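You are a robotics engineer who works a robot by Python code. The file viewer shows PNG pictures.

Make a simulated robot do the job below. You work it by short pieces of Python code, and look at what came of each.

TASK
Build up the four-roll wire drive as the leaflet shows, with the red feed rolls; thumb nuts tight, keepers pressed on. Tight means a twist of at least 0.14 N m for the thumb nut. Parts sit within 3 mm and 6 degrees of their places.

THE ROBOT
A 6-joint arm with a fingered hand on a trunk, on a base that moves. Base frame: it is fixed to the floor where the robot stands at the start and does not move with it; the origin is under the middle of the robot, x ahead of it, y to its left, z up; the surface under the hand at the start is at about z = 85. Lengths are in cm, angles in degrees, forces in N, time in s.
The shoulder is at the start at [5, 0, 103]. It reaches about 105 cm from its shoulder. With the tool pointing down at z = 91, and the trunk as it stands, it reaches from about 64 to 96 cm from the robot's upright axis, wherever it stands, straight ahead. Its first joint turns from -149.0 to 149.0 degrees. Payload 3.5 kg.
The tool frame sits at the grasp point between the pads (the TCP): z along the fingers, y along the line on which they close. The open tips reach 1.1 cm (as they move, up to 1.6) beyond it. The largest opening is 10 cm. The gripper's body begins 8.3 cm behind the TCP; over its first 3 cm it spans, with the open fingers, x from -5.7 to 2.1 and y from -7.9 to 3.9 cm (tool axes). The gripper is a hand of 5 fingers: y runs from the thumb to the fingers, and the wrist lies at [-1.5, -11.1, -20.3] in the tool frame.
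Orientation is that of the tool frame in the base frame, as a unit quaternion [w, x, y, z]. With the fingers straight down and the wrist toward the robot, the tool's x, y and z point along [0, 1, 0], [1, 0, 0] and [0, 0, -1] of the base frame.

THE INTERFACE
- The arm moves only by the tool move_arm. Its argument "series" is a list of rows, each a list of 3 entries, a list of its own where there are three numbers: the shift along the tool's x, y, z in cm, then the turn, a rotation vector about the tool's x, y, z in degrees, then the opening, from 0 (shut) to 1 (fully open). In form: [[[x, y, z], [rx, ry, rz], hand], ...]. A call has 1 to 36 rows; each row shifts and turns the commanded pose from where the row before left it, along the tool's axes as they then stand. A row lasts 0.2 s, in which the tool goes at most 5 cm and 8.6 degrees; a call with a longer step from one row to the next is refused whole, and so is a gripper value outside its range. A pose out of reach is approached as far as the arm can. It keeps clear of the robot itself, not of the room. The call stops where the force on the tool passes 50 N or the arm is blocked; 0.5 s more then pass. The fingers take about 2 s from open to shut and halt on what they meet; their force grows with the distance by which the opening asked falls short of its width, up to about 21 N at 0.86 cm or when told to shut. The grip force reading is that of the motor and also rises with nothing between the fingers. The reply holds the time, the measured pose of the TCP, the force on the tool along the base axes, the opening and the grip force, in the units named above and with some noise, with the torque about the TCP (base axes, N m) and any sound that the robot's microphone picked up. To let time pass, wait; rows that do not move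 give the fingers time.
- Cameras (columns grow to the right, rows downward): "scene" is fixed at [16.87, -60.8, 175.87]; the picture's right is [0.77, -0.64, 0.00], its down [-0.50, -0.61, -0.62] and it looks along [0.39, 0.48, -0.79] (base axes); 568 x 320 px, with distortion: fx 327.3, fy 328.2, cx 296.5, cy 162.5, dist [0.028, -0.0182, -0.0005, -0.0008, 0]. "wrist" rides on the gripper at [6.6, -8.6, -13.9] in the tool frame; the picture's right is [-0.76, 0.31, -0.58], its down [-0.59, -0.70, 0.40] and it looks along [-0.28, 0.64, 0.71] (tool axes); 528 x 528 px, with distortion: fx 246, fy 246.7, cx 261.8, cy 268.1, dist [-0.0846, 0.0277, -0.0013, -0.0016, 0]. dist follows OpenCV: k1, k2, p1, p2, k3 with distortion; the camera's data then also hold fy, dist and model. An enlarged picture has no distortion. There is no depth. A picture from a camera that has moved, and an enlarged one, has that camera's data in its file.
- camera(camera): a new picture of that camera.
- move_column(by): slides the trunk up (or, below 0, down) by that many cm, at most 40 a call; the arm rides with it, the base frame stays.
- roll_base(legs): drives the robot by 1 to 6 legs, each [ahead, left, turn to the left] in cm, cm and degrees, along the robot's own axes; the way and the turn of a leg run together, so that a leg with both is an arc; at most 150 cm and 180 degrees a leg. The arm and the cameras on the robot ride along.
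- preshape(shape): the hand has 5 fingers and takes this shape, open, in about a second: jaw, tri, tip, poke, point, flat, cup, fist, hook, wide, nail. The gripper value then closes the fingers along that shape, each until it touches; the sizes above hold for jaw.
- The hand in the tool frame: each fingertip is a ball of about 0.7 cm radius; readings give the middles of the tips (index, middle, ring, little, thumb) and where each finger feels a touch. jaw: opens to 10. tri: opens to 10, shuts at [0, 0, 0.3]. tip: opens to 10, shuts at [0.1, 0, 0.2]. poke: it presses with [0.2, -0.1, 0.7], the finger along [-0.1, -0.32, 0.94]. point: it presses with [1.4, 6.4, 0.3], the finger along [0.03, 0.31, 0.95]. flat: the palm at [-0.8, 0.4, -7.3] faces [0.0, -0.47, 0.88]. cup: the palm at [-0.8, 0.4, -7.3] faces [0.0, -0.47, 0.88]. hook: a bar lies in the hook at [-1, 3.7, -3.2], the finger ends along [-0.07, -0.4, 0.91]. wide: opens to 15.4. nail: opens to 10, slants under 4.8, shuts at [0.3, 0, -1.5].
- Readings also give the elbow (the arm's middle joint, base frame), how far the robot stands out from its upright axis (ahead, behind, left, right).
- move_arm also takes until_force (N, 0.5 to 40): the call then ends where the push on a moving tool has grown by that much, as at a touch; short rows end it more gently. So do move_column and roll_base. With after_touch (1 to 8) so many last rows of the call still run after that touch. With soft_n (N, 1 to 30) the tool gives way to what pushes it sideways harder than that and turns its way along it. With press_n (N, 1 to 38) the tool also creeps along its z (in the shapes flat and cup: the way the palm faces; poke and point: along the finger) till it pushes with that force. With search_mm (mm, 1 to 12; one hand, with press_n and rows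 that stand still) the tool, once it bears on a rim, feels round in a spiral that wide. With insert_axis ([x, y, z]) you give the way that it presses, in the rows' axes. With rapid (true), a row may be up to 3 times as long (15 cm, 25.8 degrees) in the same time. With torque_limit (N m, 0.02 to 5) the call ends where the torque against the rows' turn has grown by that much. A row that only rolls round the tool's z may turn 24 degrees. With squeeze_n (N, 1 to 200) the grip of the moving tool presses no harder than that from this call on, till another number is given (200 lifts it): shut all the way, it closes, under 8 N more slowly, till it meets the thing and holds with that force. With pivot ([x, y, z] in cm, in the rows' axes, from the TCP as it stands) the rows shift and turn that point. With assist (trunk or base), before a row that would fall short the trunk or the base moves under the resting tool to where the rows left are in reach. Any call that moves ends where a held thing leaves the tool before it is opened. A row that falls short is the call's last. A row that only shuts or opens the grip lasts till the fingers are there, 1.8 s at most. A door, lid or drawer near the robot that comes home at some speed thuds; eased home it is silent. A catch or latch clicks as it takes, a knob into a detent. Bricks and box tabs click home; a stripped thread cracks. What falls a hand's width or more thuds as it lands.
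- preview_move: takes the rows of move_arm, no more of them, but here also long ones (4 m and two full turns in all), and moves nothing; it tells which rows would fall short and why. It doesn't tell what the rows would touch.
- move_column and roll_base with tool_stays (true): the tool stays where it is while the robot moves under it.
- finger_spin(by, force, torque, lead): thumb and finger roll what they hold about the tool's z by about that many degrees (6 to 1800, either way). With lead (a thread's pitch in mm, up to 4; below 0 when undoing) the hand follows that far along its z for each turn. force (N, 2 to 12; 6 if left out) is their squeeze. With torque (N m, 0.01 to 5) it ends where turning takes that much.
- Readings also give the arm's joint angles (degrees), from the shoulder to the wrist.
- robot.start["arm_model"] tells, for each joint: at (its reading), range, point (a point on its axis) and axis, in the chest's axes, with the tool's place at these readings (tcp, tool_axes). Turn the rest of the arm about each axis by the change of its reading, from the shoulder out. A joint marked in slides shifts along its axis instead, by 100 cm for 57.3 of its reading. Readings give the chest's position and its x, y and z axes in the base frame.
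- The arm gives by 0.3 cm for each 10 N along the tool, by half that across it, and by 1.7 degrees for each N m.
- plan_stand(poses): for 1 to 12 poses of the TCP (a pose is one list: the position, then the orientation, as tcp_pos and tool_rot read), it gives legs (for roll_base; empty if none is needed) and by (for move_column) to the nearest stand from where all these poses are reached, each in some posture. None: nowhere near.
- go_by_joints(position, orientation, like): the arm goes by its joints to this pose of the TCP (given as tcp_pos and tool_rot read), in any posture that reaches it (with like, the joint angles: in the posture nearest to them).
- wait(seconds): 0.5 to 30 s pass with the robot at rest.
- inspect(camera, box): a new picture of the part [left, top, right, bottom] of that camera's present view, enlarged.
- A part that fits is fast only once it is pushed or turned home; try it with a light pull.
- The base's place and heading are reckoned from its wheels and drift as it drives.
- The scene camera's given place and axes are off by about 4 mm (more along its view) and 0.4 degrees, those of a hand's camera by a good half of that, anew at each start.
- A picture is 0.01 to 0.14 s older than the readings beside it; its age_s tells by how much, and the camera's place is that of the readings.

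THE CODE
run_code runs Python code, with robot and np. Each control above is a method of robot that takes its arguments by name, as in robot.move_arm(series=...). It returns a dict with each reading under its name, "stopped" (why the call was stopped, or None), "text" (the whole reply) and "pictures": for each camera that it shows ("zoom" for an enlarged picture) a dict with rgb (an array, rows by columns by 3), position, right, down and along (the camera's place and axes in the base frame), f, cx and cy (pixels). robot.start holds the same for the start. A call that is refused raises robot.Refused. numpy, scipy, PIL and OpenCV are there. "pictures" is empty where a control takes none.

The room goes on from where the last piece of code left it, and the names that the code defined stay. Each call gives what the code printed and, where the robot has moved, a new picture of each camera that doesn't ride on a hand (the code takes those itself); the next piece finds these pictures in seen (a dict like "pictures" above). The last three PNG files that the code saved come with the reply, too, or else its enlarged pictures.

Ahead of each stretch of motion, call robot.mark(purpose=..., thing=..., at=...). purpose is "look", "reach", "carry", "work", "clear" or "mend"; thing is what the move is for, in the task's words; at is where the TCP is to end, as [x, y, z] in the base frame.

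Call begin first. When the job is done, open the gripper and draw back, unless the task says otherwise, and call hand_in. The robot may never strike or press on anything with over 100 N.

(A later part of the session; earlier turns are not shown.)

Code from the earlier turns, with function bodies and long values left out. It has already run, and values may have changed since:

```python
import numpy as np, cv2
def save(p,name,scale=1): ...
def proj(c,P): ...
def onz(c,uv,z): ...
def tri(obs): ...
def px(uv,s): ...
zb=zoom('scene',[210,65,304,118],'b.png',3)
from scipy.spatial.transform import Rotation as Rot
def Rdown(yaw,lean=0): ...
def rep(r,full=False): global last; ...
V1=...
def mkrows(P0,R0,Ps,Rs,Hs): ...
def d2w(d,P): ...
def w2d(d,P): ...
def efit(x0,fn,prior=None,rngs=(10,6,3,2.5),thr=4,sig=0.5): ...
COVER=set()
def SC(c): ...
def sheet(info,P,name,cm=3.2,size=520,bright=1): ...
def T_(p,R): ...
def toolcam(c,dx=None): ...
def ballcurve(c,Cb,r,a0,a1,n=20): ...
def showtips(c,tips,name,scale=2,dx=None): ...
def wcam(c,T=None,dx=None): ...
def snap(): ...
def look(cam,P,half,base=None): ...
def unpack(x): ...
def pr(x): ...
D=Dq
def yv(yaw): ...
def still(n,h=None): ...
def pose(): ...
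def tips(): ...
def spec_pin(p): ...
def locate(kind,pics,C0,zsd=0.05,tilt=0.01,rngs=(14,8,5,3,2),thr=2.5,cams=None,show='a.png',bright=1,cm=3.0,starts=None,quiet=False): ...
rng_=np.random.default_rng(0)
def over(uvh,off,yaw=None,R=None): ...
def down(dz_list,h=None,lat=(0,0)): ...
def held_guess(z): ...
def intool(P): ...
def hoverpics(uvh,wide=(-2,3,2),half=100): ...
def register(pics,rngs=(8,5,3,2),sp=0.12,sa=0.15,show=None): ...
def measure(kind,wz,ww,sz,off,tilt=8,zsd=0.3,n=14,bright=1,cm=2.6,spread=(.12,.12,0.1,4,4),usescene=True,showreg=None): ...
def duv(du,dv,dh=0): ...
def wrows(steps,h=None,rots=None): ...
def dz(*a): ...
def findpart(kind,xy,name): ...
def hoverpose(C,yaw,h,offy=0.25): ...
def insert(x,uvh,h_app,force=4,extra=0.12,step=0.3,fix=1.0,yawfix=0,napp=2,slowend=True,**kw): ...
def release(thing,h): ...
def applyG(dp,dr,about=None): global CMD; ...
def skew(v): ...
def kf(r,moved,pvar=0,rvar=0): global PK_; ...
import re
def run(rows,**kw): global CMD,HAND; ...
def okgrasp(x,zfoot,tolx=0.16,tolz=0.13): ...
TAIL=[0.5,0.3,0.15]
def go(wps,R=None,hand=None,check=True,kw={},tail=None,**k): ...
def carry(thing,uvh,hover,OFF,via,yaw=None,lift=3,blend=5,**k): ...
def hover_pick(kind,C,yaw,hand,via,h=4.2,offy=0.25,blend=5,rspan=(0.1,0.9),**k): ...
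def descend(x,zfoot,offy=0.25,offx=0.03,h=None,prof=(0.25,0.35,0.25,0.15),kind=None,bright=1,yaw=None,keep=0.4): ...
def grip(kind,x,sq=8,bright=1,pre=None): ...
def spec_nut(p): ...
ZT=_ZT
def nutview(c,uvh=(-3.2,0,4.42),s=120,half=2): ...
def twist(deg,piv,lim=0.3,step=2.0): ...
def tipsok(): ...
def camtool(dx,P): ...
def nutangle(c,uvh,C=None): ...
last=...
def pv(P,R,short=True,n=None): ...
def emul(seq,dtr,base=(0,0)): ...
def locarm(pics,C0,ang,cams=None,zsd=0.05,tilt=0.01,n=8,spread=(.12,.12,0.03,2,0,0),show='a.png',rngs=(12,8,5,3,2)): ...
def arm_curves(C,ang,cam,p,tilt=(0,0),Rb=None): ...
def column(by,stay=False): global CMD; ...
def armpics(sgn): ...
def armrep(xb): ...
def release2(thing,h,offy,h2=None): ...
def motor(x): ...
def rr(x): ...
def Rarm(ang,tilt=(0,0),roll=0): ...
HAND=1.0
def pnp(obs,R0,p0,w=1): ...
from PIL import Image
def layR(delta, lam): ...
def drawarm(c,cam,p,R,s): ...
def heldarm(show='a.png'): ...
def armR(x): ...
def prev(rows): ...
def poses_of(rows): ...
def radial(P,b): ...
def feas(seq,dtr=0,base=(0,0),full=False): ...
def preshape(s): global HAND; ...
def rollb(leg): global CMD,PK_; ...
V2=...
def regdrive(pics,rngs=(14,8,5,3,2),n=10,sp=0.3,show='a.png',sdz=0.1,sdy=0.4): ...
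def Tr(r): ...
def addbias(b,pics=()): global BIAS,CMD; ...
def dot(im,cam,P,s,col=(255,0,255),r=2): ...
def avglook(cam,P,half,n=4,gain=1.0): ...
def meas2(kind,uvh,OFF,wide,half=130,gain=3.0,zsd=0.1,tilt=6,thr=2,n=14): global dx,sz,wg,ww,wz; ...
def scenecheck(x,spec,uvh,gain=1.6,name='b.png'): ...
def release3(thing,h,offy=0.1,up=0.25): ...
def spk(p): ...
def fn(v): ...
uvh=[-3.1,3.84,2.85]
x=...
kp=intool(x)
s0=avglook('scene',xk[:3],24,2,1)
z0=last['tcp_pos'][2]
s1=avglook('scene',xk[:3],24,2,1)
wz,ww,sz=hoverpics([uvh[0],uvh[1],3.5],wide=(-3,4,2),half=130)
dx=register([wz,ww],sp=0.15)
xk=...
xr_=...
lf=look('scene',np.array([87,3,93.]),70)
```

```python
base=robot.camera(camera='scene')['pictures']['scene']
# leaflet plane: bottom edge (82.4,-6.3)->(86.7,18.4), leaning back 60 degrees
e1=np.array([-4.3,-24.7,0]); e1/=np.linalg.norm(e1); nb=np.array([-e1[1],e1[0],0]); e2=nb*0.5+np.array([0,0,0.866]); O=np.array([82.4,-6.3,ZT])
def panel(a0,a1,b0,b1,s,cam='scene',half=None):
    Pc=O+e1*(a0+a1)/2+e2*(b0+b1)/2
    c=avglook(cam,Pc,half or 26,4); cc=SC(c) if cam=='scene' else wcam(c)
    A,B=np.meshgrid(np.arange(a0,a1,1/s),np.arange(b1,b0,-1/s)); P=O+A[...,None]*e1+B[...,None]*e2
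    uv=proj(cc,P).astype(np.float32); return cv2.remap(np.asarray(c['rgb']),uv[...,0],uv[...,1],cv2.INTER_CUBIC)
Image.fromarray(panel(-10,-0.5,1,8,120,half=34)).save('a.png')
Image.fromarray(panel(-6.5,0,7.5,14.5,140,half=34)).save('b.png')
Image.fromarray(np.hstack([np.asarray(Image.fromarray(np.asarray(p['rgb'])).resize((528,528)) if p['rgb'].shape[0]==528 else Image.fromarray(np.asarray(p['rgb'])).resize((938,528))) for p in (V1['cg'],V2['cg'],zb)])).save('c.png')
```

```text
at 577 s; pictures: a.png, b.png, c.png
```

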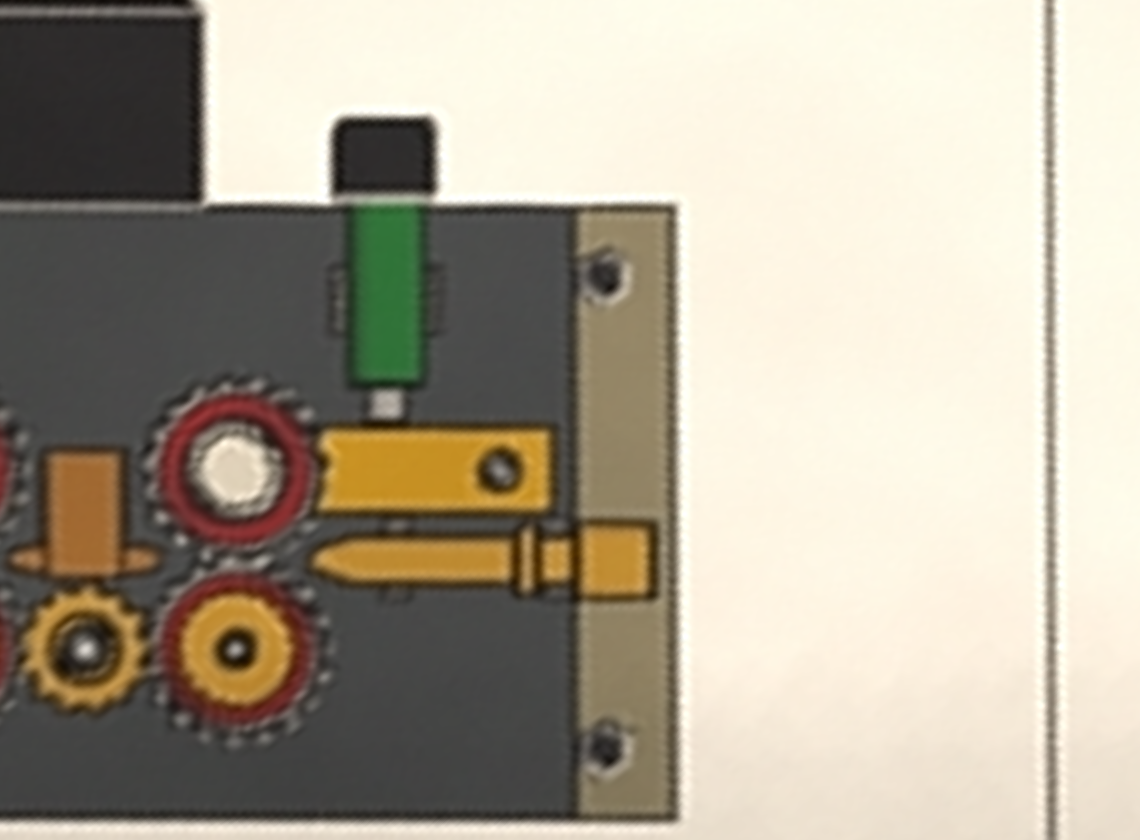

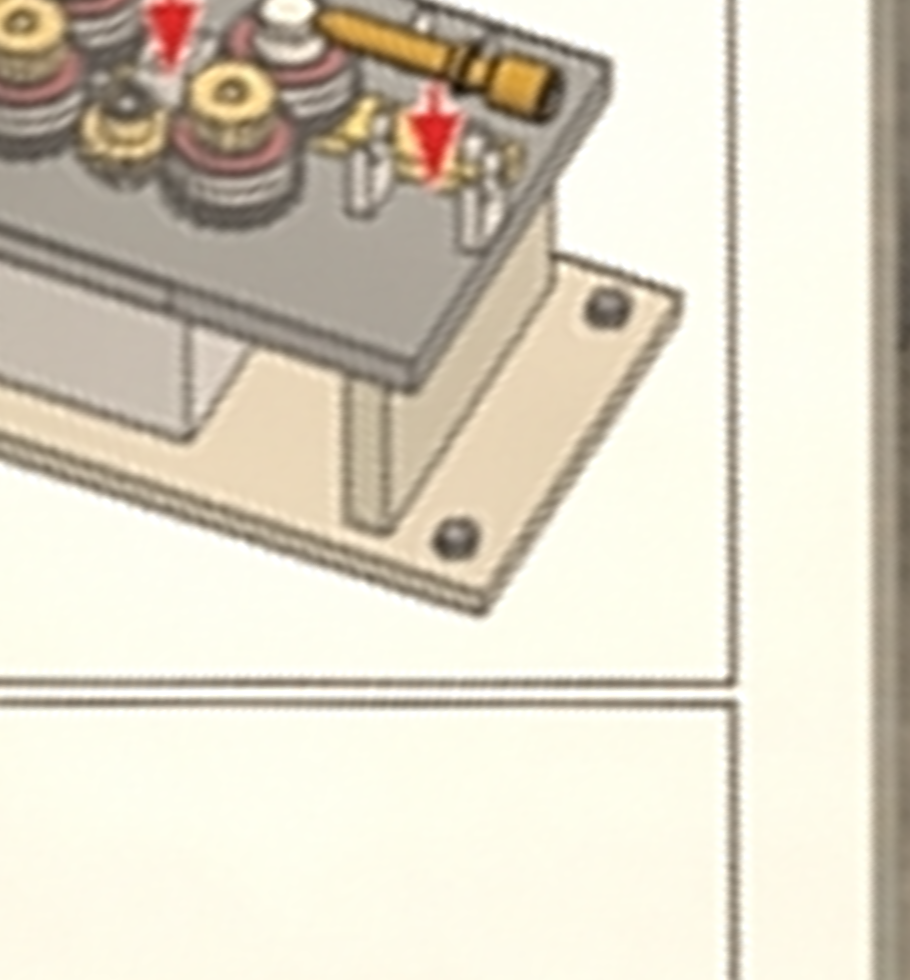

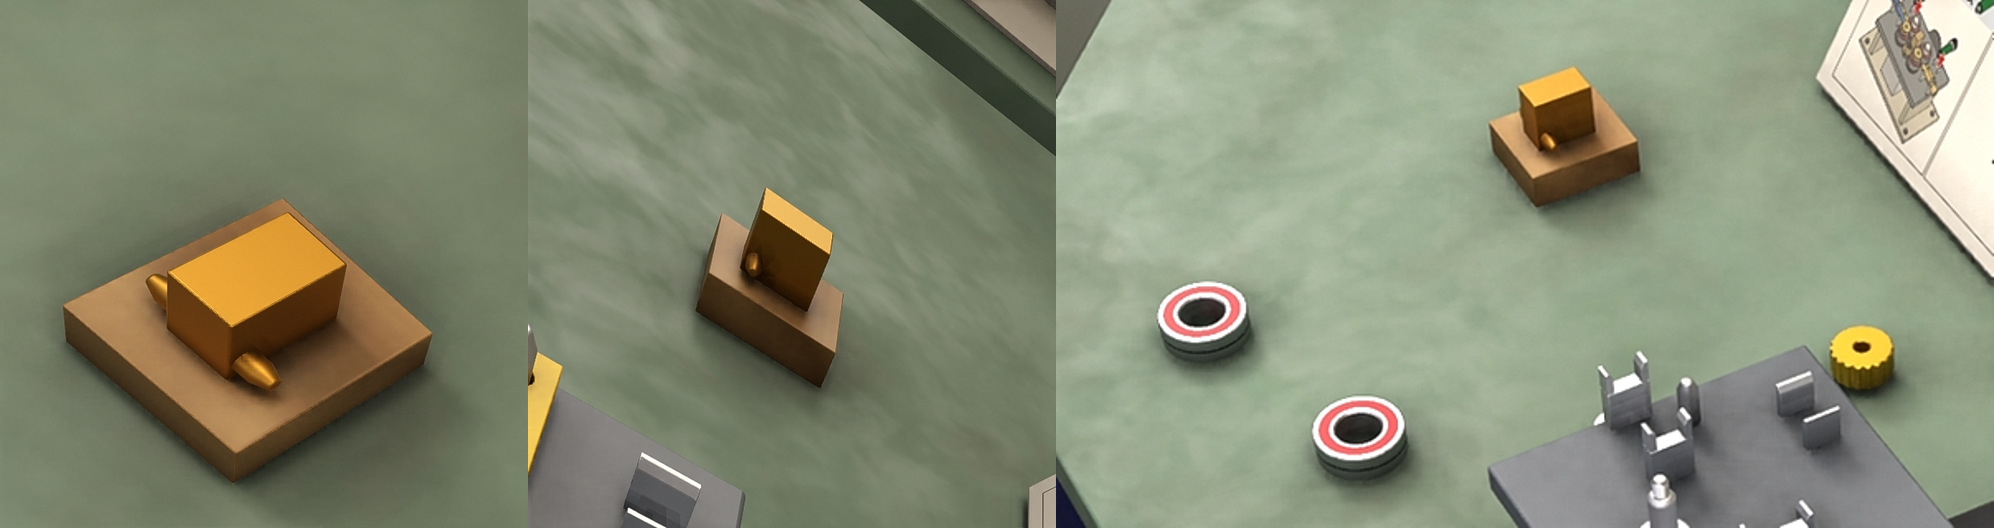

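```python
sr=avglook('scene',np.array([77,-22,87.]),32,4); save(sr,'a.png',2); save(V1['rack'],'b.png',1.6); print('T' in V1['rack'])
```

```text
True
at 577 s; pictures: a.png, b.png
```

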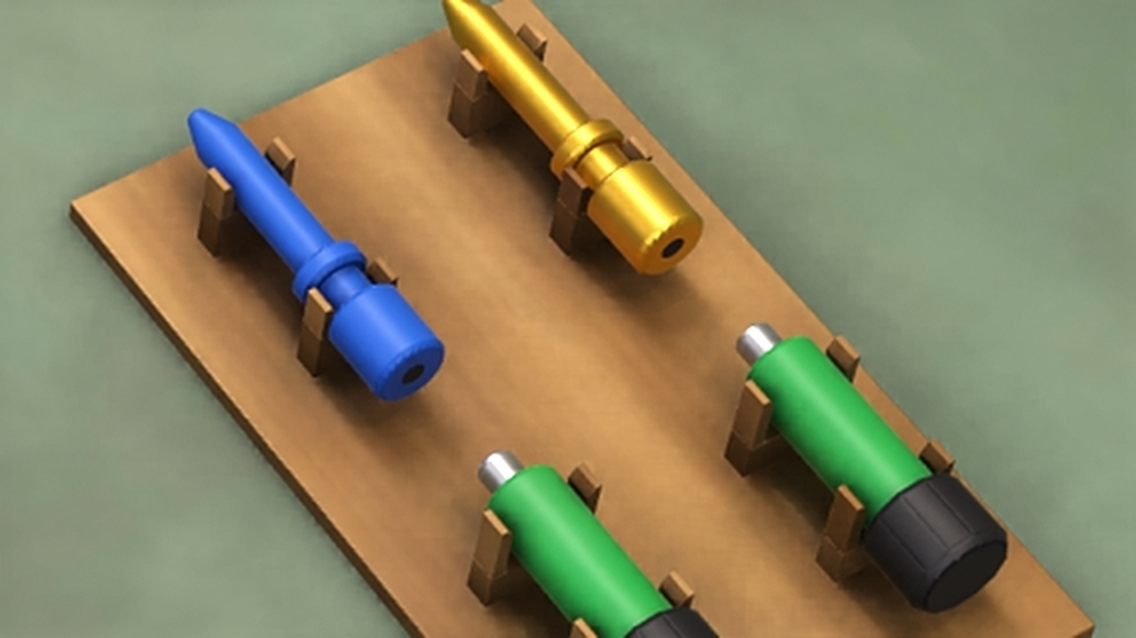

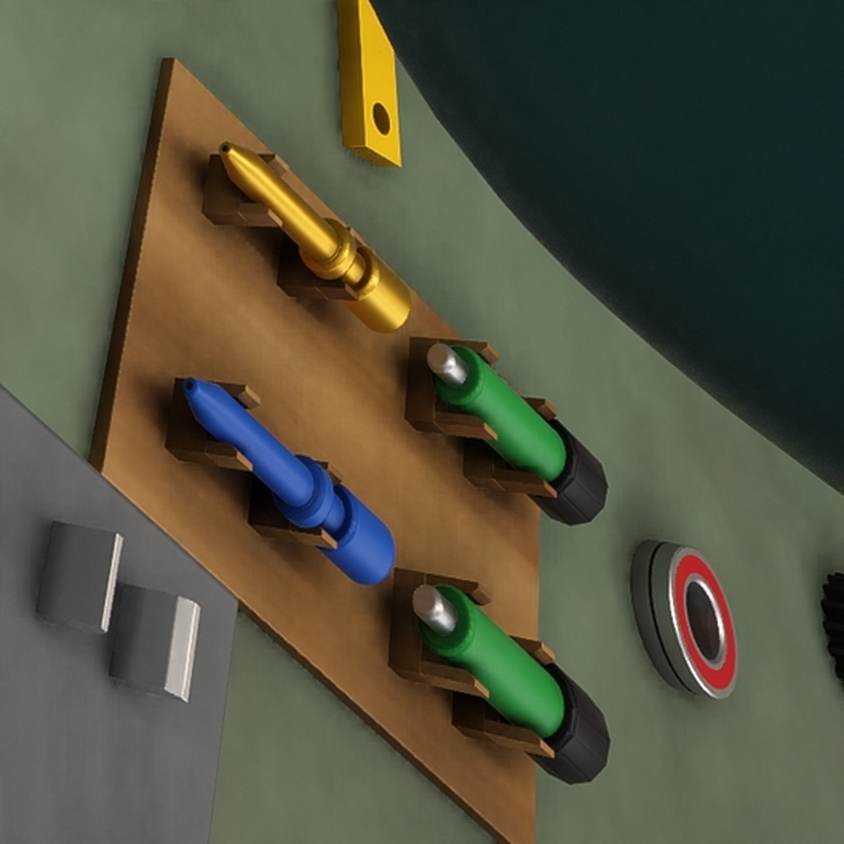

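```python
def axdir(yaw,pitch): return np.array([np.cos(np.radians(yaw))*np.cos(np.radians(pitch)),np.sin(np.radians(yaw))*np.cos(np.radians(pitch)),np.sin(np.radians(pitch))])
def rev_pts(O,a,secs,cam,nr=36):
    d=np.array(cam['position'])-O; sa=d@a; dp=d-sa*a; Ld=np.linalg.norm(dp); e1=dp/Ld; e2=np.cross(a,e1)
    P=[];T=[];K=[];ang=np.radians(np.arange(nr)*360/nr+3); rad=np.cos(ang)[:,None]*e1+np.sin(ang)[:,None]*e2; tan=-np.sin(ang)[:,None]*e1+np.cos(ang)[:,None]*e2
    for k,(s0,r0,s1,r1,n) in enumerate(secs):
        sl=(r1-r0)/(s1-s0); c=np.clip((r0+sl*(sa-s0))/Ld,-0.999,0.999); f=np.linspace(0.12,0.88,n)[:,None]
        for sg in (1,-1):
            q=c*e1+sg*np.sqrt(1-c*c)*e2; A=O+a*s0+q*r0; B=O+a*s1+q*r1
            P.append(A+f*(B-A)); T.append(np.tile((B-A)/np.linalg.norm(B-A),(n,1))); K+=[k]*n
        for s,r in ((s0,r0),(s1,r1)): P.append(O+a*s+rad*r); T.append(tan); K+=[k]*nr
    return np.vstack(P),np.vstack(T),np.array(K)
def rev_mask(O,a,secs,cam):
    P,T,K=rev_pts(O,a,secs,cam); uv=proj(cam,P); t=proj(cam,P+T*0.01)-uv; t/=np.linalg.norm(t,axis=1,keepdims=True)+1e-12; n=np.stack([t[:,1],-t[:,0]],1)
    hulls=[cv2.convexHull(uv[K==k].astype(np.float32)) for k in range(len(secs))]; cen=np.array([uv[K==k].mean(0) for k in range(len(secs))])
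    sg=np.sign(((cen[K]-uv)*n).sum(1)); out=uv-n*sg[:,None]*1.0; far=uv-n*sg[:,None]*3.5
    keep=np.array([all(cv2.pointPolygonTest(h,(float(p[0]),float(p[1])),True)<-0.3 and cv2.pointPolygonTest(h,(float(q[0]),float(q[1])),True)<-1 for h in hulls) for p,q in zip(out,far)])
    return keep,sg
PGD=dict(rt=0.2,s1=1.05,r=0.5,s2=4.33,s3=4.78,R=0.8,s4=5.66,L=7.3,c=0.07)
def secs_guide(p): return [(0,p['rt'],p['s1'],p['r'],6),(p['s1'],p['r'],p['s4'],p['r'],24),(p['s2']+p['c'],p['R'],p['s3']-p['c'],p['R'],3),(p['s4']+p['c'],p['R'],p['L']-p['c'],p['R'],9)]
CH={'blue':[-1,0,1],'brass':[0.4,0.6,-1.3],'green':[-1,1,0]}
def fitrev(views,x0,secs,ch,sd=(1,1,1,10,3),p0=None,free=(),rngs=(12,8,5,3,2),thr=3,n=6,spread=(.1,.1,.1,1,0.5),show='a.png',pol=1,cm=4.6,sref=0,quiet=False):
    "x = point at sref along the axis (3), yaw, pitch of the axis from tip to head"
    x0=np.r_[x0,[p0[k] for k in free]]; sdv=np.r_[sd,[0.15]*len(free)]; best=None
    def unpack(x):
        p=dict(p0); p.update(zip(free,x[5:])); a=axdir(x[3],x[4]); return x[:3]-a*sref,a,secs(p)
    for s in np.vstack([np.zeros(5),rng_.normal(size=(n,5))*spread]):
        x=x0+np.r_[s,np.zeros(len(free))]
        try:
            for rg in (rngs[:2],rngs[2:]):
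                ms=[rev_mask(*unpack(x),cc) for c,cc in views]
                def fn(x):
                    o=[]
                    for (c,cc),(keep,sg) in zip(views,ms):
                        P,T,K=rev_pts(*unpack(x),cc); o.append((c,cc,P[keep],(T*sg[:,None])[keep],np.full(keep.sum(),pol),ch,min(1,c['f']/1200) if 'T' in c else 0.5))
                    return o
                x,info=efit(x,fn,lambda x:(x-x0)/sdv,rg,thr)
        except Exception as e: err=e; continue
        sc=info['inl']-20*info['med']
        if best is None or sc>best[0]: best=(sc,x,info)
    if best is None: raise err
    _,x,info=best
    if not quiet: print(x[:5].round(2),{k:round(v,2) for k,v in zip(free,x[5:])},info['n'],info['inl'],'med %.2f'%info['med'],'sd',info['sd'][:5].round(2))
    if show:
        O,a,sc_=unpack(x); sheet(info,O+a*sc_[-1][2]/2,show,cm,520,1.2)
    return x,info
r1=V1['rack']; T1=dict(r1); 
bt,_=tri([(SC(sr),px((197,113),2)),(wcam(r1),px((190,383),1.6)),(wcam(V2['guides']),px((192,151),1.5))]); print(bt,_)
bh,_=tri([(SC(sr),px((413,374),2)),(wcam(V2['guides']),px((150,636),1.5))]); print(bh,_,np.linalg.norm(bh-bt))
sr2=avglook('scene',np.array([76,-16,87.]),28,4)
yb=np.degrees(np.arctan2(*(bh-bt)[[1,0]]))
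xB,info=fitrev([(V2['guides'],wcam(V2['guides'])),(r1,wcam(r1)),(sr2,SC(sr2))],np.r_[bt,yb,0],secs_guide,CH['blue'],p0=PGD,free=('rt','s1','r','s2','s3','R','s4','L'))
```

```text
[ 74.06 -13.62  87.39] [np.float64(0.06), np.float64(0.07), np.float64(0.11)]
[ 73.01 -20.61  86.86] [np.float64(0.07), np.float64(0.07)] 7.092972768362849
[  74.06  -13.68   87.35 -100.76    1.15] {'rt': np.float64(0.19), 's1': np.float64(0.83), 'r': np.float64(0.49), 's2': np.float64(4.19), 's3': np.float64(4.71), 'R': np.float64(0.76), 's4': np.float64(5.44), 'L': np.float64(7.18)} 381 375 med 0.35 sd [0.   0.01 0.01 0.08 0.12]
at 577 s; pictures: a.png
```

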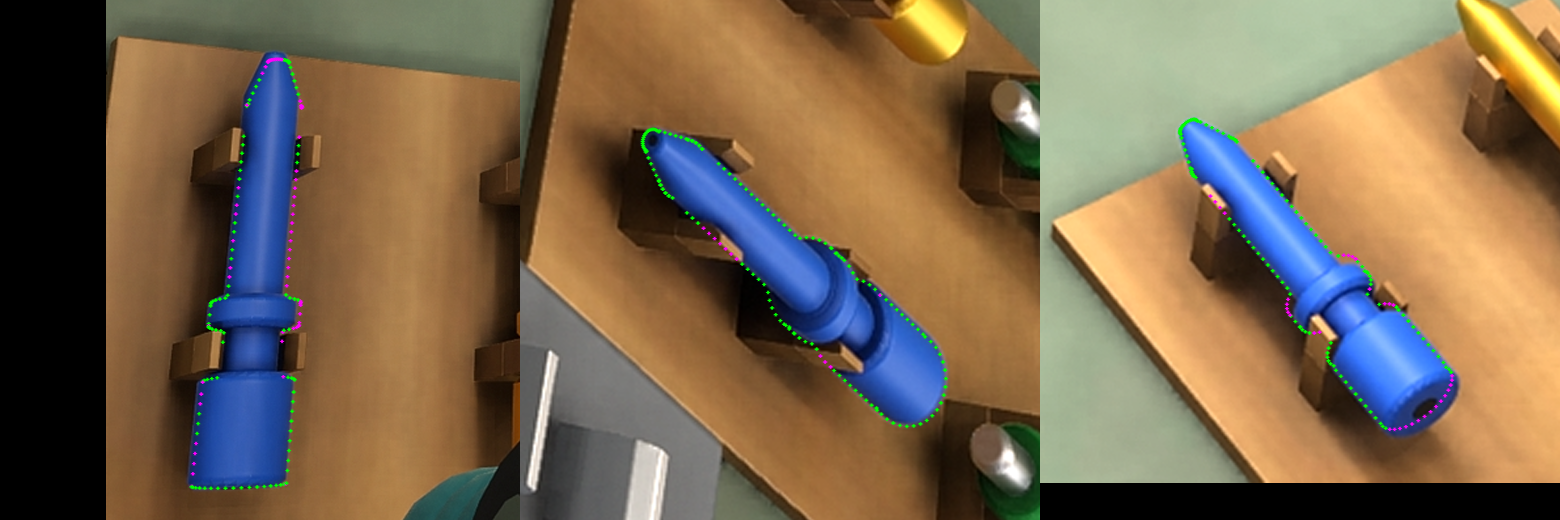

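```python
g=V2['guides']
xB,info=fitrev([(g,wcam(g))],np.r_[74.06,-13.65,87.37,-100.3,0],secs_guide,CH['blue'],sd=(1,1,0.01,10,0.01),p0=PGD,free=('rt','s1','r','s2','s3','R','s4','L'),show=None)
PGD.update(zip(('rt','s1','r','s2','s3','R','s4','L'),xB[5:])); im1=sheet(info,None,None,4.6,520,1.2)
xBs,info=fitrev([(sr2,SC(sr2))],xB[:5],secs_guide,CH['blue'],sd=(1,1,0.01,10,0.01),p0=PGD,show=None); im2=sheet(info,None,None,4.6,520,1.2)
t2=onz(wcam(g),px((516,188),1.5),87.37)
xR,info=fitrev([(g,wcam(g))],np.r_[t2,-100.3,0],secs_guide,CH['brass'],sd=(1,1,0.01,10,0.01),p0=PGD,show=None); im3=sheet(info,None,None,4.6,520,1.2)
xRs,info=fitrev([(sr2,SC(sr2))],xR[:5],secs_guide,CH['brass'],sd=(1,1,0.01,10,0.01),p0=PGD,show=None); im4=sheet(info,None,None,4.6,520,1.2)
Image.fromarray(np.vstack([np.hstack([im1,im2]),np.hstack([im3,im4])])).save('a.png')
# rack forks along the blue guide
a=axdir(xB[3],0)
for nm,uv in dict(f1a=(150,235),f1b=(148,275),f2a=(130,467),f2b=(127,513),f1c=(240,243),f1d=(238,283)).items():
    P=onz(wcam(g),px(uv,1.5),87.37+0.4); print(nm,'s=%.2f lat=%.2f'%((P-xB[:3])@a,(P-xB[:3])@np.cross([0,0,1],a)))
```

```text
[  74.    -13.55   87.37 -100.08    0.  ] {'rt': np.float64(0.2), 's1': np.float64(0.84), 'r': np.float64(0.49), 's2': np.float64(4.3), 's3': np.float64(4.8), 'R': np.float64(0.79), 's4': np.float64(5.55), 'L': np.float64(7.31)} 150 150 med 0.11 sd [0.01 0.01 0.01 0.04 0.01]
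[  74.04  -13.69   87.37 -100.04    0.  ] {} 157 157 med 0.08 sd [0.01 0.01 0.01 0.05 0.01]
[ 79.96 -14.6   87.37 -99.94  -0.  ] {} 111 110 med 0.27 sd [0.01 0.   0.01 0.08 0.01]
[  80.05  -14.74   87.36 -100.16    0.  ] {} 155 154 med 0.37 sd [0.01 0.01 0.01 0.09 0.01]
f1a s=1.51 lat=-0.72
f1b s=2.11 lat=-0.69
f2a s=4.89 lat=-0.68
f2b s=5.51 lat=-0.66
f1c s=1.50 lat=0.76
f1d s=2.13 lat=0.77
at 577 s; pictures: a.png
```

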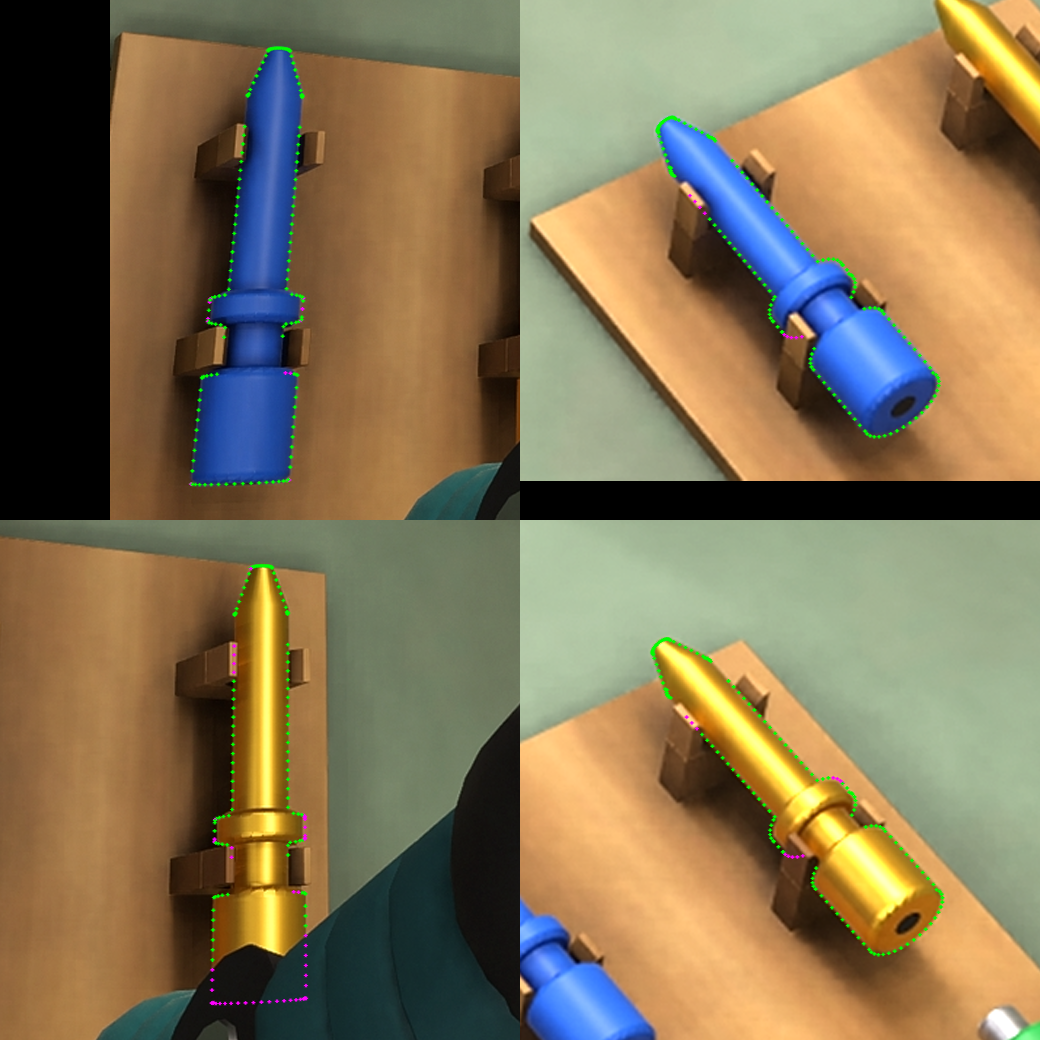

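```python
def curve(pts,blend=4):
    pts=[np.array(p,float) for p in pts]; dense=[pts[0]]
    for i in range(1,len(pts)-1):
        a,b,c=pts[i-1],pts[i],pts[i+1]; la,lc=np.linalg.norm(a-b),np.linalg.norm(c-b); ra=min(blend,la*0.5);rc=min(blend,lc*0.5)
        A=b+(a-b)/max(la,1e-6)*ra;C=b+(c-b)/max(lc,1e-6)*rc
        for t in np.linspace(0,1,12): dense.append((1-t)**2*A+2*t*(1-t)*b+t*t*C)
    dense.append(pts[-1]);dense=np.array(dense); s=np.r_[0,np.cumsum(np.linalg.norm(np.diff(dense,axis=0),axis=1))]+np.arange(len(dense))*1e-9
    return (lambda f:np.stack([np.interp(np.asarray(f)*s[-1],s,dense[:,k]) for k in range(3)],-1)),s[-1]
def pathYL(pts,yw,ln,rspan=(0.1,0.9),lspan=(0.1,0.9),v=4,w=7.5,blend=4,E0=None,E1=None):
    "poses along pts with yaw and lean going from [0] to [1]; E0,E1: small extra turns (tool frame) at the ends"
    fn,Ls=curve(pts,blend); sm=lambda x:(lambda y:0.5*y+0.5*y*y*(3-2*y))(np.clip(x,0,1))
    e0=np.zeros(3) if E0 is None else Rot.from_matrix(E0).as_rotvec(); e1=np.zeros(3) if E1 is None else Rot.from_matrix(E1).as_rotvec()
    for n in range(3,200):
        t=np.arange(0,n+1)/n; a=min(0.5,max(2.0/n,0.12)); vm=1/(1-a)
        f=np.where(t<a,vm*t*t/(2*a),np.where(t>1-a,1-vm*(1-t)**2/(2*a),vm*(t-a/2)))
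        fr=sm((f-rspan[0])/(rspan[1]-rspan[0])); fl=sm((f-lspan[0])/(lspan[1]-lspan[0]))
        Rs=[Rdown(yw[0]+(yw[1]-yw[0])*p,ln[0]+(ln[1]-ln[0])*q)@Rot.from_rotvec(e0+(e1-e0)*p).as_matrix() for p,q in zip(fr,fl)]
        if np.diff(f).max()*Ls<=v and max(np.degrees(Rot.from_matrix(A.T@B).magnitude()) for A,B in zip(Rs,Rs[1:]))<=w: break
    return fn(f)[1:],Rs[1:]
def prevposes(Ps,Rs,pre=(),step=1):
    idx=list(range(step-1,len(Ps),step)); 
    if idx[-1]!=len(Ps)-1: idx.append(len(Ps)-1)
    P=[p for p,R in pre]+[Ps[i] for i in idx]; R=[R for p,R in pre]+[Rs[i] for i in idx]
    t=robot.preview_move(series=mkrows(*pose(),P,R,[HAND]*len(P)))['text'].split('fingertips')[0].strip()
    if 'every row is in reach' in t: return 'ok'
    m=re.search(r'short: row ([\d, ]+)',t); why=re.search(r'\(row \d+: ([^;]*;[^;]*)',t)
    L=[int(i)-1 for i in m.group(1).replace(' ','').split(',') if i]
    return str([(i,P[i].round(0).tolist(),round(float(np.degrees(np.arctan2(R[i][1,1],R[i][0,1]))))) for i in L[:3]])+' n=%d '%len(L)+why.group(1)[:70]
pk=np.array([73.47,-16.72,87.67]); pl=d2w(D,[-7.95,1.9,2.55])
pre=[(np.array([70,-5,103.]),Rdown(10)),(pk+[0,0,3],Rdown(-10))]
for ln in (10,15,20,25):
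  for zc in (100.8,102.5):
    Ps,Rs=pathYL([pk,pk+[0,0,8],[72,-6,zc],[67,10,zc],pl+[0,0,3.5],pl],(-10,170),(0,ln),rspan=(0.1,0.85),lspan=(0.1,0.5))
    print(ln,zc,len(Ps),prevposes(Ps,Rs,pre,2))
```

```text
10 100.8 46 ok
10 102.5 46 [(14, [70.0, -1.0, 102.0], 109), (15, [70.0, 1.0, 102.0], 123), (16, [69.0, 3.0, 102.0], 136)] n=8 the arm would meet the robot's body; short by 2.2 cm and 14.0 degrees
15 100.8 46 ok
15 102.5 46 [(13, [71.0, -3.0, 102.0], 95), (14, [70.0, -1.0, 102.0], 109), (15, [70.0, 1.0, 102.0], 123)] n=12 the arm would meet the robot's body; short by 0.7 cm and 5.0 degrees
20 100.8 46 ok
20 102.5 46 [(13, [71.0, -3.0, 102.0], 95), (14, [70.0, -1.0, 102.0], 109), (15, [70.0, 1.0, 102.0], 123)] n=12 the arm would meet the robot's body; short by 1.2 cm and 9.0 degrees
25 100.8 46 [(13, [71.0, -3.0, 101.0], 95), (14, [70.0, -1.0, 101.0], 109), (15, [70.0, 1.0, 101.0], 123)] n=9 the arm would meet the robot's body; short by 0.3 cm and 2.0 degrees
25 102.5 46 [(13, [71.0, -3.0, 102.0], 95), (14, [70.0, -1.0, 102.0], 109), (15, [70.0, 1.0, 102.0], 123)] n=12 the arm would meet the robot's body; short by 1.8 cm and 13.0 degrees
at 577 s; pictures: scene
```

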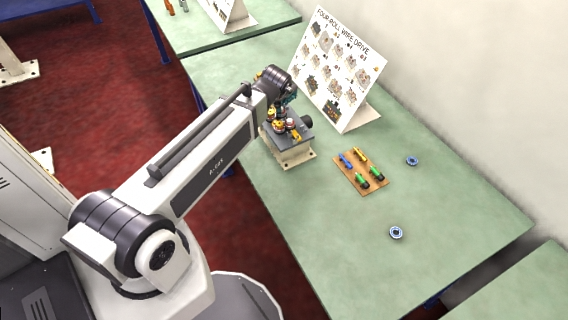

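```python
SG=3.2
pk=np.array([74.02,-13.62,87.37])+axdir(-100,0)*SG+[0,0,0.3]-yv(-10)*0.05
robot.mark(purpose='reach',thing='blue guide',at=pk.tolist())
p0=pose()[0]; t=pk+[0,0,2.3]
go([p0+[0,0,4],[71,-8,102],t+[0,0,7],t+[0,0,2.5],t],Rdown(-10),hand=0.24,blend=4,rspan=(0.12,0.8),hspan=(0.2,0.6),tail=TAIL); tips()
def gpic(P,half=80,n=2,gain=1.0): return avglook('wrist',P,half,n,gain)
def findguide(col,O,yw,pitch=0,sd=(1,1,0.08,10,0.01),views=None,show='a.png',spread=(.1,.1,.05,1,0.3),sref=SG):
    global gc
    if views is None: gc=gpic(O); views=[(gc,wcam(gc))]
    x,info=fitrev(views,np.r_[O,yw,pitch],secs_guide,CH[col],sd=sd,p0=PGD,show=show,spread=spread,sref=sref); return x
xg=findguide('blue',np.array([74.02,-13.62,87.37])+axdir(-100,0)*SG,-100); print('grip point in tool',intool(xg))
```

```text
t580.3 tcp [ 73.22 -16.61  89.94] yaw -10.0 z_ax [0.004, 0.001, -1.0] F [ 0.3 -0.4 -0.8] w 2.34 gf 0.0 stop: None
   > joints allow a turn about the tool's z of: [140.0, -160.0]
   read-cmd [ 0.02  0.01 -0.03] [ 0.06 -0.25  0.02]
tips [0.04, 1.85, 0.4] [-0.9, -1.24, -3.14] [-0.02, -1.98, 0.3]
[  73.42  -16.72   87.37 -100.12    0.  ] {} 96 95 med 0.16 sd [0.01 0.01 0.03 0.07 0.01]
grip point in tool [ 0.02 -0.04  2.57]
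at 580 s; pictures: scene, a.png
```

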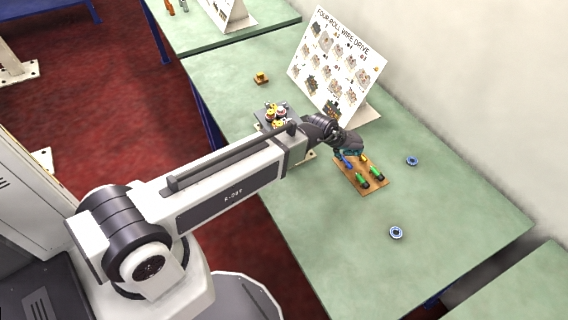

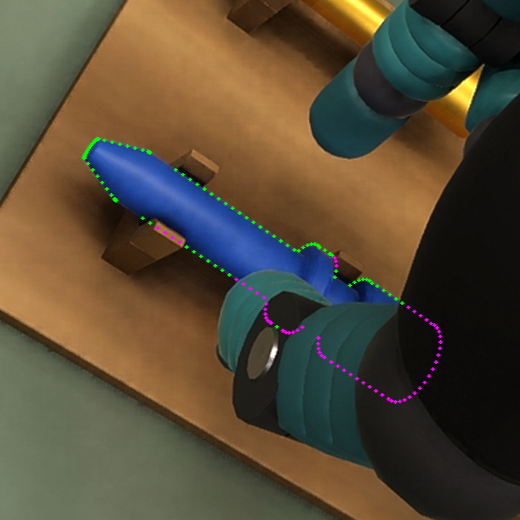

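```python
descend(xg,0.27,offy=0.03,offx=0.02)
xg=findguide('blue',xg[:3],xg[3],sd=(1,1,0.12,10,0.01)); print('grip point in tool',intool(xg)); tips()
save(avglook('scene',xg[:3],24,2,1),'b.png',1.8)
```

```text
t581.4 tcp [ 73.24 -16.62  87.75] yaw -10.0 z_ax [0.004, 0.001, -1.0] F [ 0.  -0.3 -0.3] w 2.34 gf 0.0 stop: None
   > joints allow a turn about the tool's z of: [150.0, -170.0]
   read-cmd [ 0.09 -0.02  0.08] [ 0.06 -0.25  0.02]
part in tool [ 0.03 -0.05  0.38]
[ 73.57 -16.77  87.29 -99.88  -0.  ] {} 92 92 med 0.28 sd [0.01 0.01 0.02 0.1  0.01]
grip point in tool [0.   0.11 0.46]
tips [0.04, 1.85, 0.4] [-0.9, -1.24, -3.14] [-0.02, -1.98, 0.3]
at 581 s; pictures: scene, a.png, b.png
```

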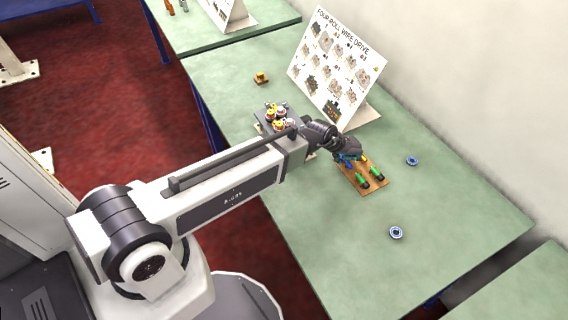

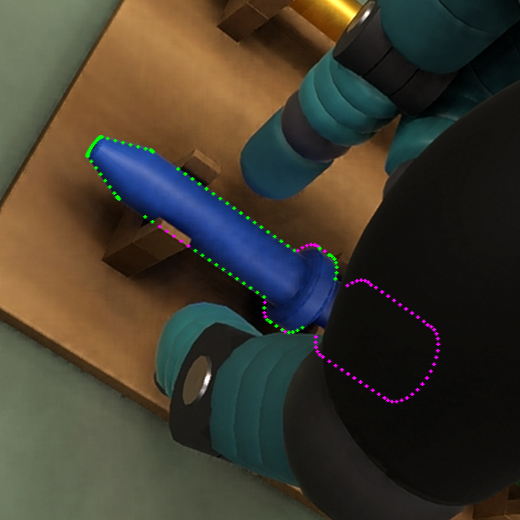

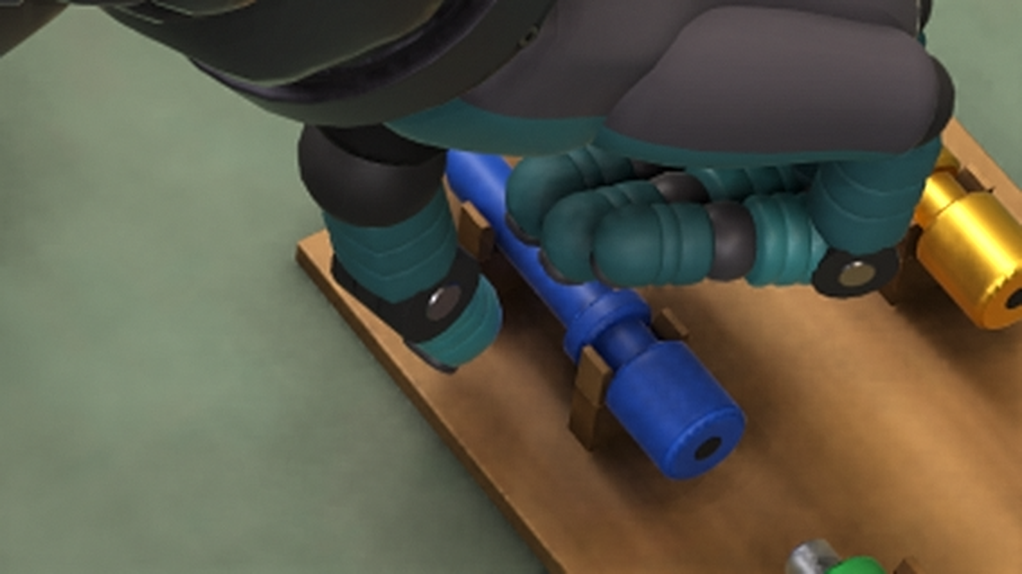

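```python
run([[[0,0.05,0.16],[0,0,0],HAND]]+still(1,0.0),squeeze_n=7); tips()
xg=findguide('blue',xg[:3],xg[3],sd=(1,1,0.12,10,1)); print('grip point in tool',intool(xg))
OFF=intool(xg)
robot.mark(purpose='carry',thing='blue guide',at=pl.tolist())
run(wrows(dz(-0.3,-0.5,-0.5,-0.2))); tips()
def heldguide(col,show='b.png',scene=True,zs=0.1):
    global gc,gs
    T=Tr(last); Og=(T@np.r_[OFF,1])[:3]; a=T[:3,:3]@AIN; yw=np.degrees(np.arctan2(a[1],a[0])); pt=np.degrees(np.arcsin(a[2]))
    gc=gpic(Og); V=[(gc,wcam(gc))]
    x=findguide(col,Og,yw,pt,sd=(zs*2,zs*2,zs,8,8),views=V,show=show,spread=(.08,.08,.05,2,3))
    at=T[:3,:3].T@axdir(x[3],x[4]); print('in tool',intool(x),'axis in tool',at.round(3)); return x
AIN=Tr(last)[:3,:3].T@axdir(xg[3],xg[4])
x1=heldguide('blue'); save(avglook('scene',x1[:3],24,2,1),'c.png',1.8)
```

```text
t583.5 tcp [ 73.24 -16.68  87.63] yaw -10.0 z_ax [0.003, 0.003, -1.0] F [-0.4  0.5  1. ] w 0.5 gf 7.2 stop: None
   > touch: [[0.06, 0.55, 0.23], -, -, -, [0.0, -0.37, 0.27]]
   > joints allow a turn about the tool's z of: [150.0, -170.0]
   read-cmd [ 0.02 -0.07  0.11] [ 0.15 -0.17  0.02]
tips [0.07, 1.09, 0.28] [-0.95, -1.28, -3.64] [0.02, -0.89, 0.36]
[  73.64  -16.83   87.29 -101.08   -0.54] {} 74 74 med 0.35 sd [0.03 0.02 0.06 0.38 0.61]
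grip point in tool [0.02 0.17 0.35]
t584.7 tcp [ 73.29 -16.71  89.05] yaw -10.0 z_ax [0.004, 0.001, -1.0] F [-0.8  0.7  0.1] w 0.5 gf 7.1 stop: None
   > touch: [[0.07, 0.68, 0.3], -, -, -, [-0.02, -0.27, 0.29]]
   > joints allow a turn about the tool's z of: [140.0, -170.0]
   read-cmd [ 0.07 -0.1   0.03] [ 0.06 -0.24  0.02]
tips [0.07, 1.09, 0.28] [-0.83, -1.59, -4.62] [0.02, -0.89, 0.36]
[ 73.68 -16.84  88.73 -99.24  -2.11] {} 77 77 med 0.31 sd [0.03 0.02 0.05 0.37 0.6 ]
in tool [0.04 0.16 0.32] axis in tool [-1.    0.01  0.04]
at 585 s; pictures: scene, a.png, b.png, c.png
```

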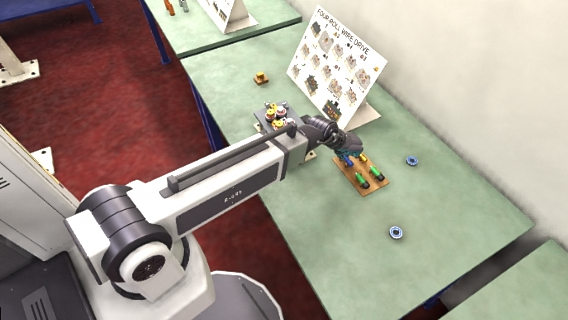

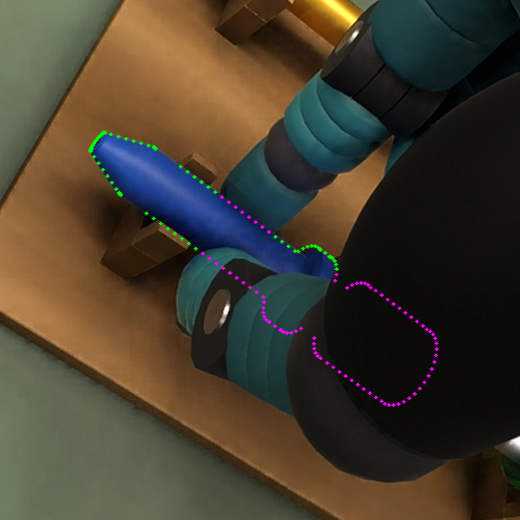

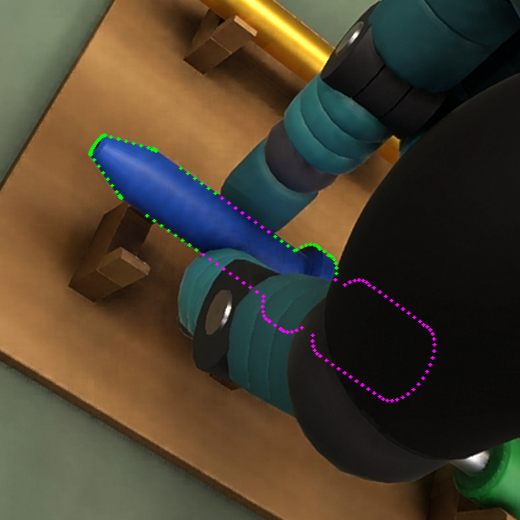

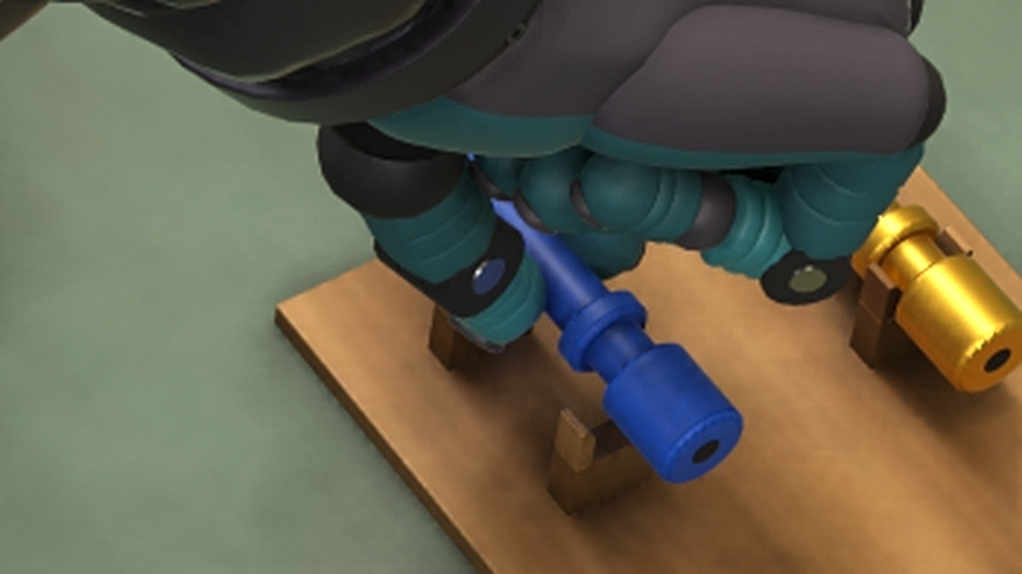

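```python
rep(robot.wait(seconds=1.2)); x2=heldguide('blue',show=None)
ok=np.linalg.norm(intool(x2)-intool(x1))<0.1 and abs(x2[4]-x1[4])<1.5
OFF=intool(x2); AIN=Tr(last)[:3,:3].T@axdir(x2[3],x2[4])
def goposes(Ps,Rs,tail=(),hand=None,**kw):
    Ps=list(Ps);Rs=list(Rs)
    for d in tail: Ps.append(Ps[-1]-[0,0,d]); Rs.append(Rs[-1])
    t=prevposes(Ps,Rs,(),1 if len(Ps)<=36 else 2)
    if t!='ok': raise RuntimeError(t)
    return Ps,Rs,mkrows(*pose(),Ps,Rs,[HAND]*len(Ps) if hand is None else hand(len(Ps)))
if ok:
    Rf=Rdown(170,13); t=d2w(D,[-8.0,1.9,3.8])-Rf@OFF; p0=pose()[0]
    for w_ in (8.3,):
        Ps,Rs=pathYL([p0,p0+[0,0,7],[72,-6,100.8],[68.5,9,100.8],t+[0.5,-0.3,2.6],t+[0,0,0.45]],(-10,170),(0,13),rspan=(0.02,0.93),lspan=(0.05,0.6),w=w_,blend=3.5)
        Ps,Rs,rows=goposes(Ps,Rs,tail=(0.3,0.15)); print(len(rows))
        print([ (p.round(1).tolist(),round(float(np.degrees(np.arctan2(R[1,1],R[0,1]))))) for p,R in zip(Ps[::3],Rs[::3])])
```

```text
t585.9 tcp [ 73.29 -16.71  89.03] yaw -10.0 z_ax [0.003, 0.003, -1.0] F [ 0.6  0.2 -0.5] w 0.51 gf 7.1 stop: None
   > mean force: [-0.11, -0.1, -0.07]
   > touch: [[0.03, 0.75, 0.33], -, -, -, [-0.01, -0.28, 0.34]]
[ 73.67 -16.84  88.72 -98.78  -2.31] {} 78 78 med 0.31 sd [0.03 0.02 0.05 0.4  0.64]
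in tool [0.04 0.16 0.31] axis in tool [-1.    0.02  0.04]
36
[([73.4, -16.8, 89.2], -10), ([73.4, -16.8, 91.7], -5), ([73.3, -16.0, 95.5], 11), ([72.9, -12.8, 97.8], 31), ([72.4, -9.1, 99.4], 53), ([71.8, -5.3, 100.6], 78), ([70.9, -1.4, 100.8], 103), ([70.0, 2.5, 100.8], 126), ([69.1, 6.4, 100.8], 146), ([67.4, 10.0, 100.8], 163), ([65.0, 12.7, 100.0], 170), ([64.6, 12.9, 98.6], 170)]
at 586 s; pictures: scene, 1375_zoom.png, 1376_zoom.png
```

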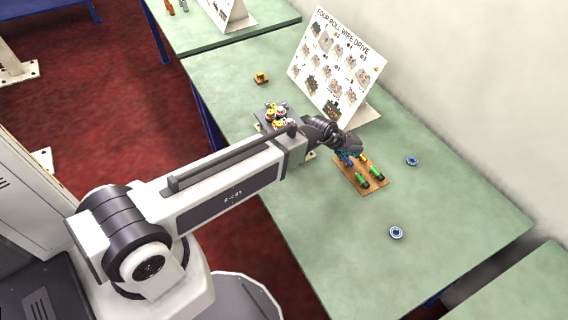

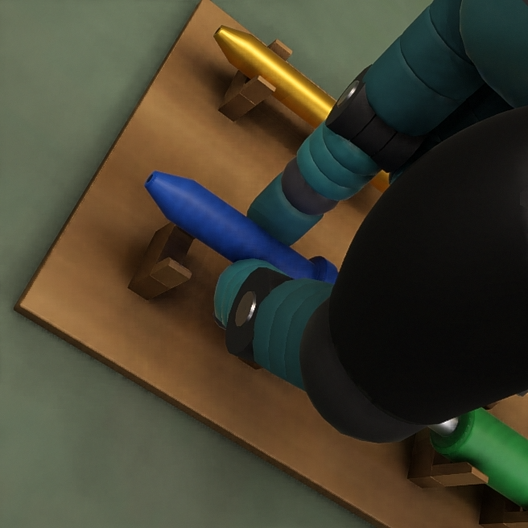

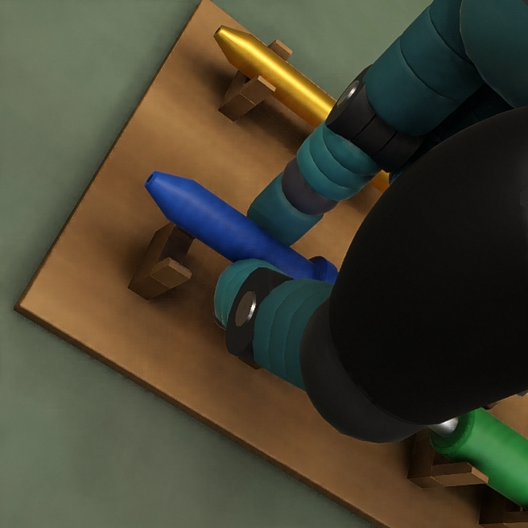

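```python
run(rows); tips()
def guidemeas(col,sgn,half=130,scene=True,wide=None):
    global gc,ww,gs,dx
    T=Tr(last); Og=(T@np.r_[OFF,1])[:3]; a=T[:3,:3]@AIN; yw=np.degrees(np.arctan2(a[1],a[0])); pt=np.degrees(np.arcsin(a[2]))
    gc=gpic(Og); ww=avglook('wrist',d2w(D,wide or [sgn*6,3.5,2]),half,2); gs=avglook('scene',Og,26,3)
    dx=register([gc,ww],sp=0.15,show='b.png')
    V=[(gc,wcam(gc,dx=dx))]+([(gs,SC(gs))] if scene else [])
    x=findguide(col,Og,yw,pt,sd=(.3,.3,.15,8,8),views=V,show='a.png',spread=(.08,.08,.05,2,3))
    a=axdir(x[3],x[4]); print('inner fork pt',w2d(D,x[:3]+a*(1.8-SG)),'groove',w2d(D,x[:3]+a*(5.2-SG)),'dir',x[3:5]); return x
COVER|={'sock_'}
xg=guidemeas('blue',-1)
```

```text
t593.6 tcp [64.4  13.04 98.08] yaw 169.7 z_ax [0.221, -0.035, -0.975] F [-0.8 -0.5  0.5] w 0.35 gf 7.4 stop: None
   > touch: [[0.07, 0.64, 0.44], -, -, -, [0.09, -0.29, 0.52]]
   > joints allow a turn about the tool's z of: [300.0, -30.0]
   read-cmd [ 0.03 -0.02 -0.07] [ 0.27  0.02 -0.26]
tips [0.07, 1.09, 0.28] [-0.84, -1.42, -4.93] [0.08, -0.84, 0.3]
reg [ 0.12 -0.07 -0.01 -0.01 -0.04 -0.13] 142 142 med 0.12
[64.46 12.95 97.68 79.88 -3.41] {} 158 158 med 0.31 sd [0.   0.   0.01 0.06 0.12]
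inner fork pt [-6.64  1.84  3.74] groove [-10.03   1.85   3.54] dir [79.88 -3.41]
at 594 s; pictures: scene, b.png, a.png
```

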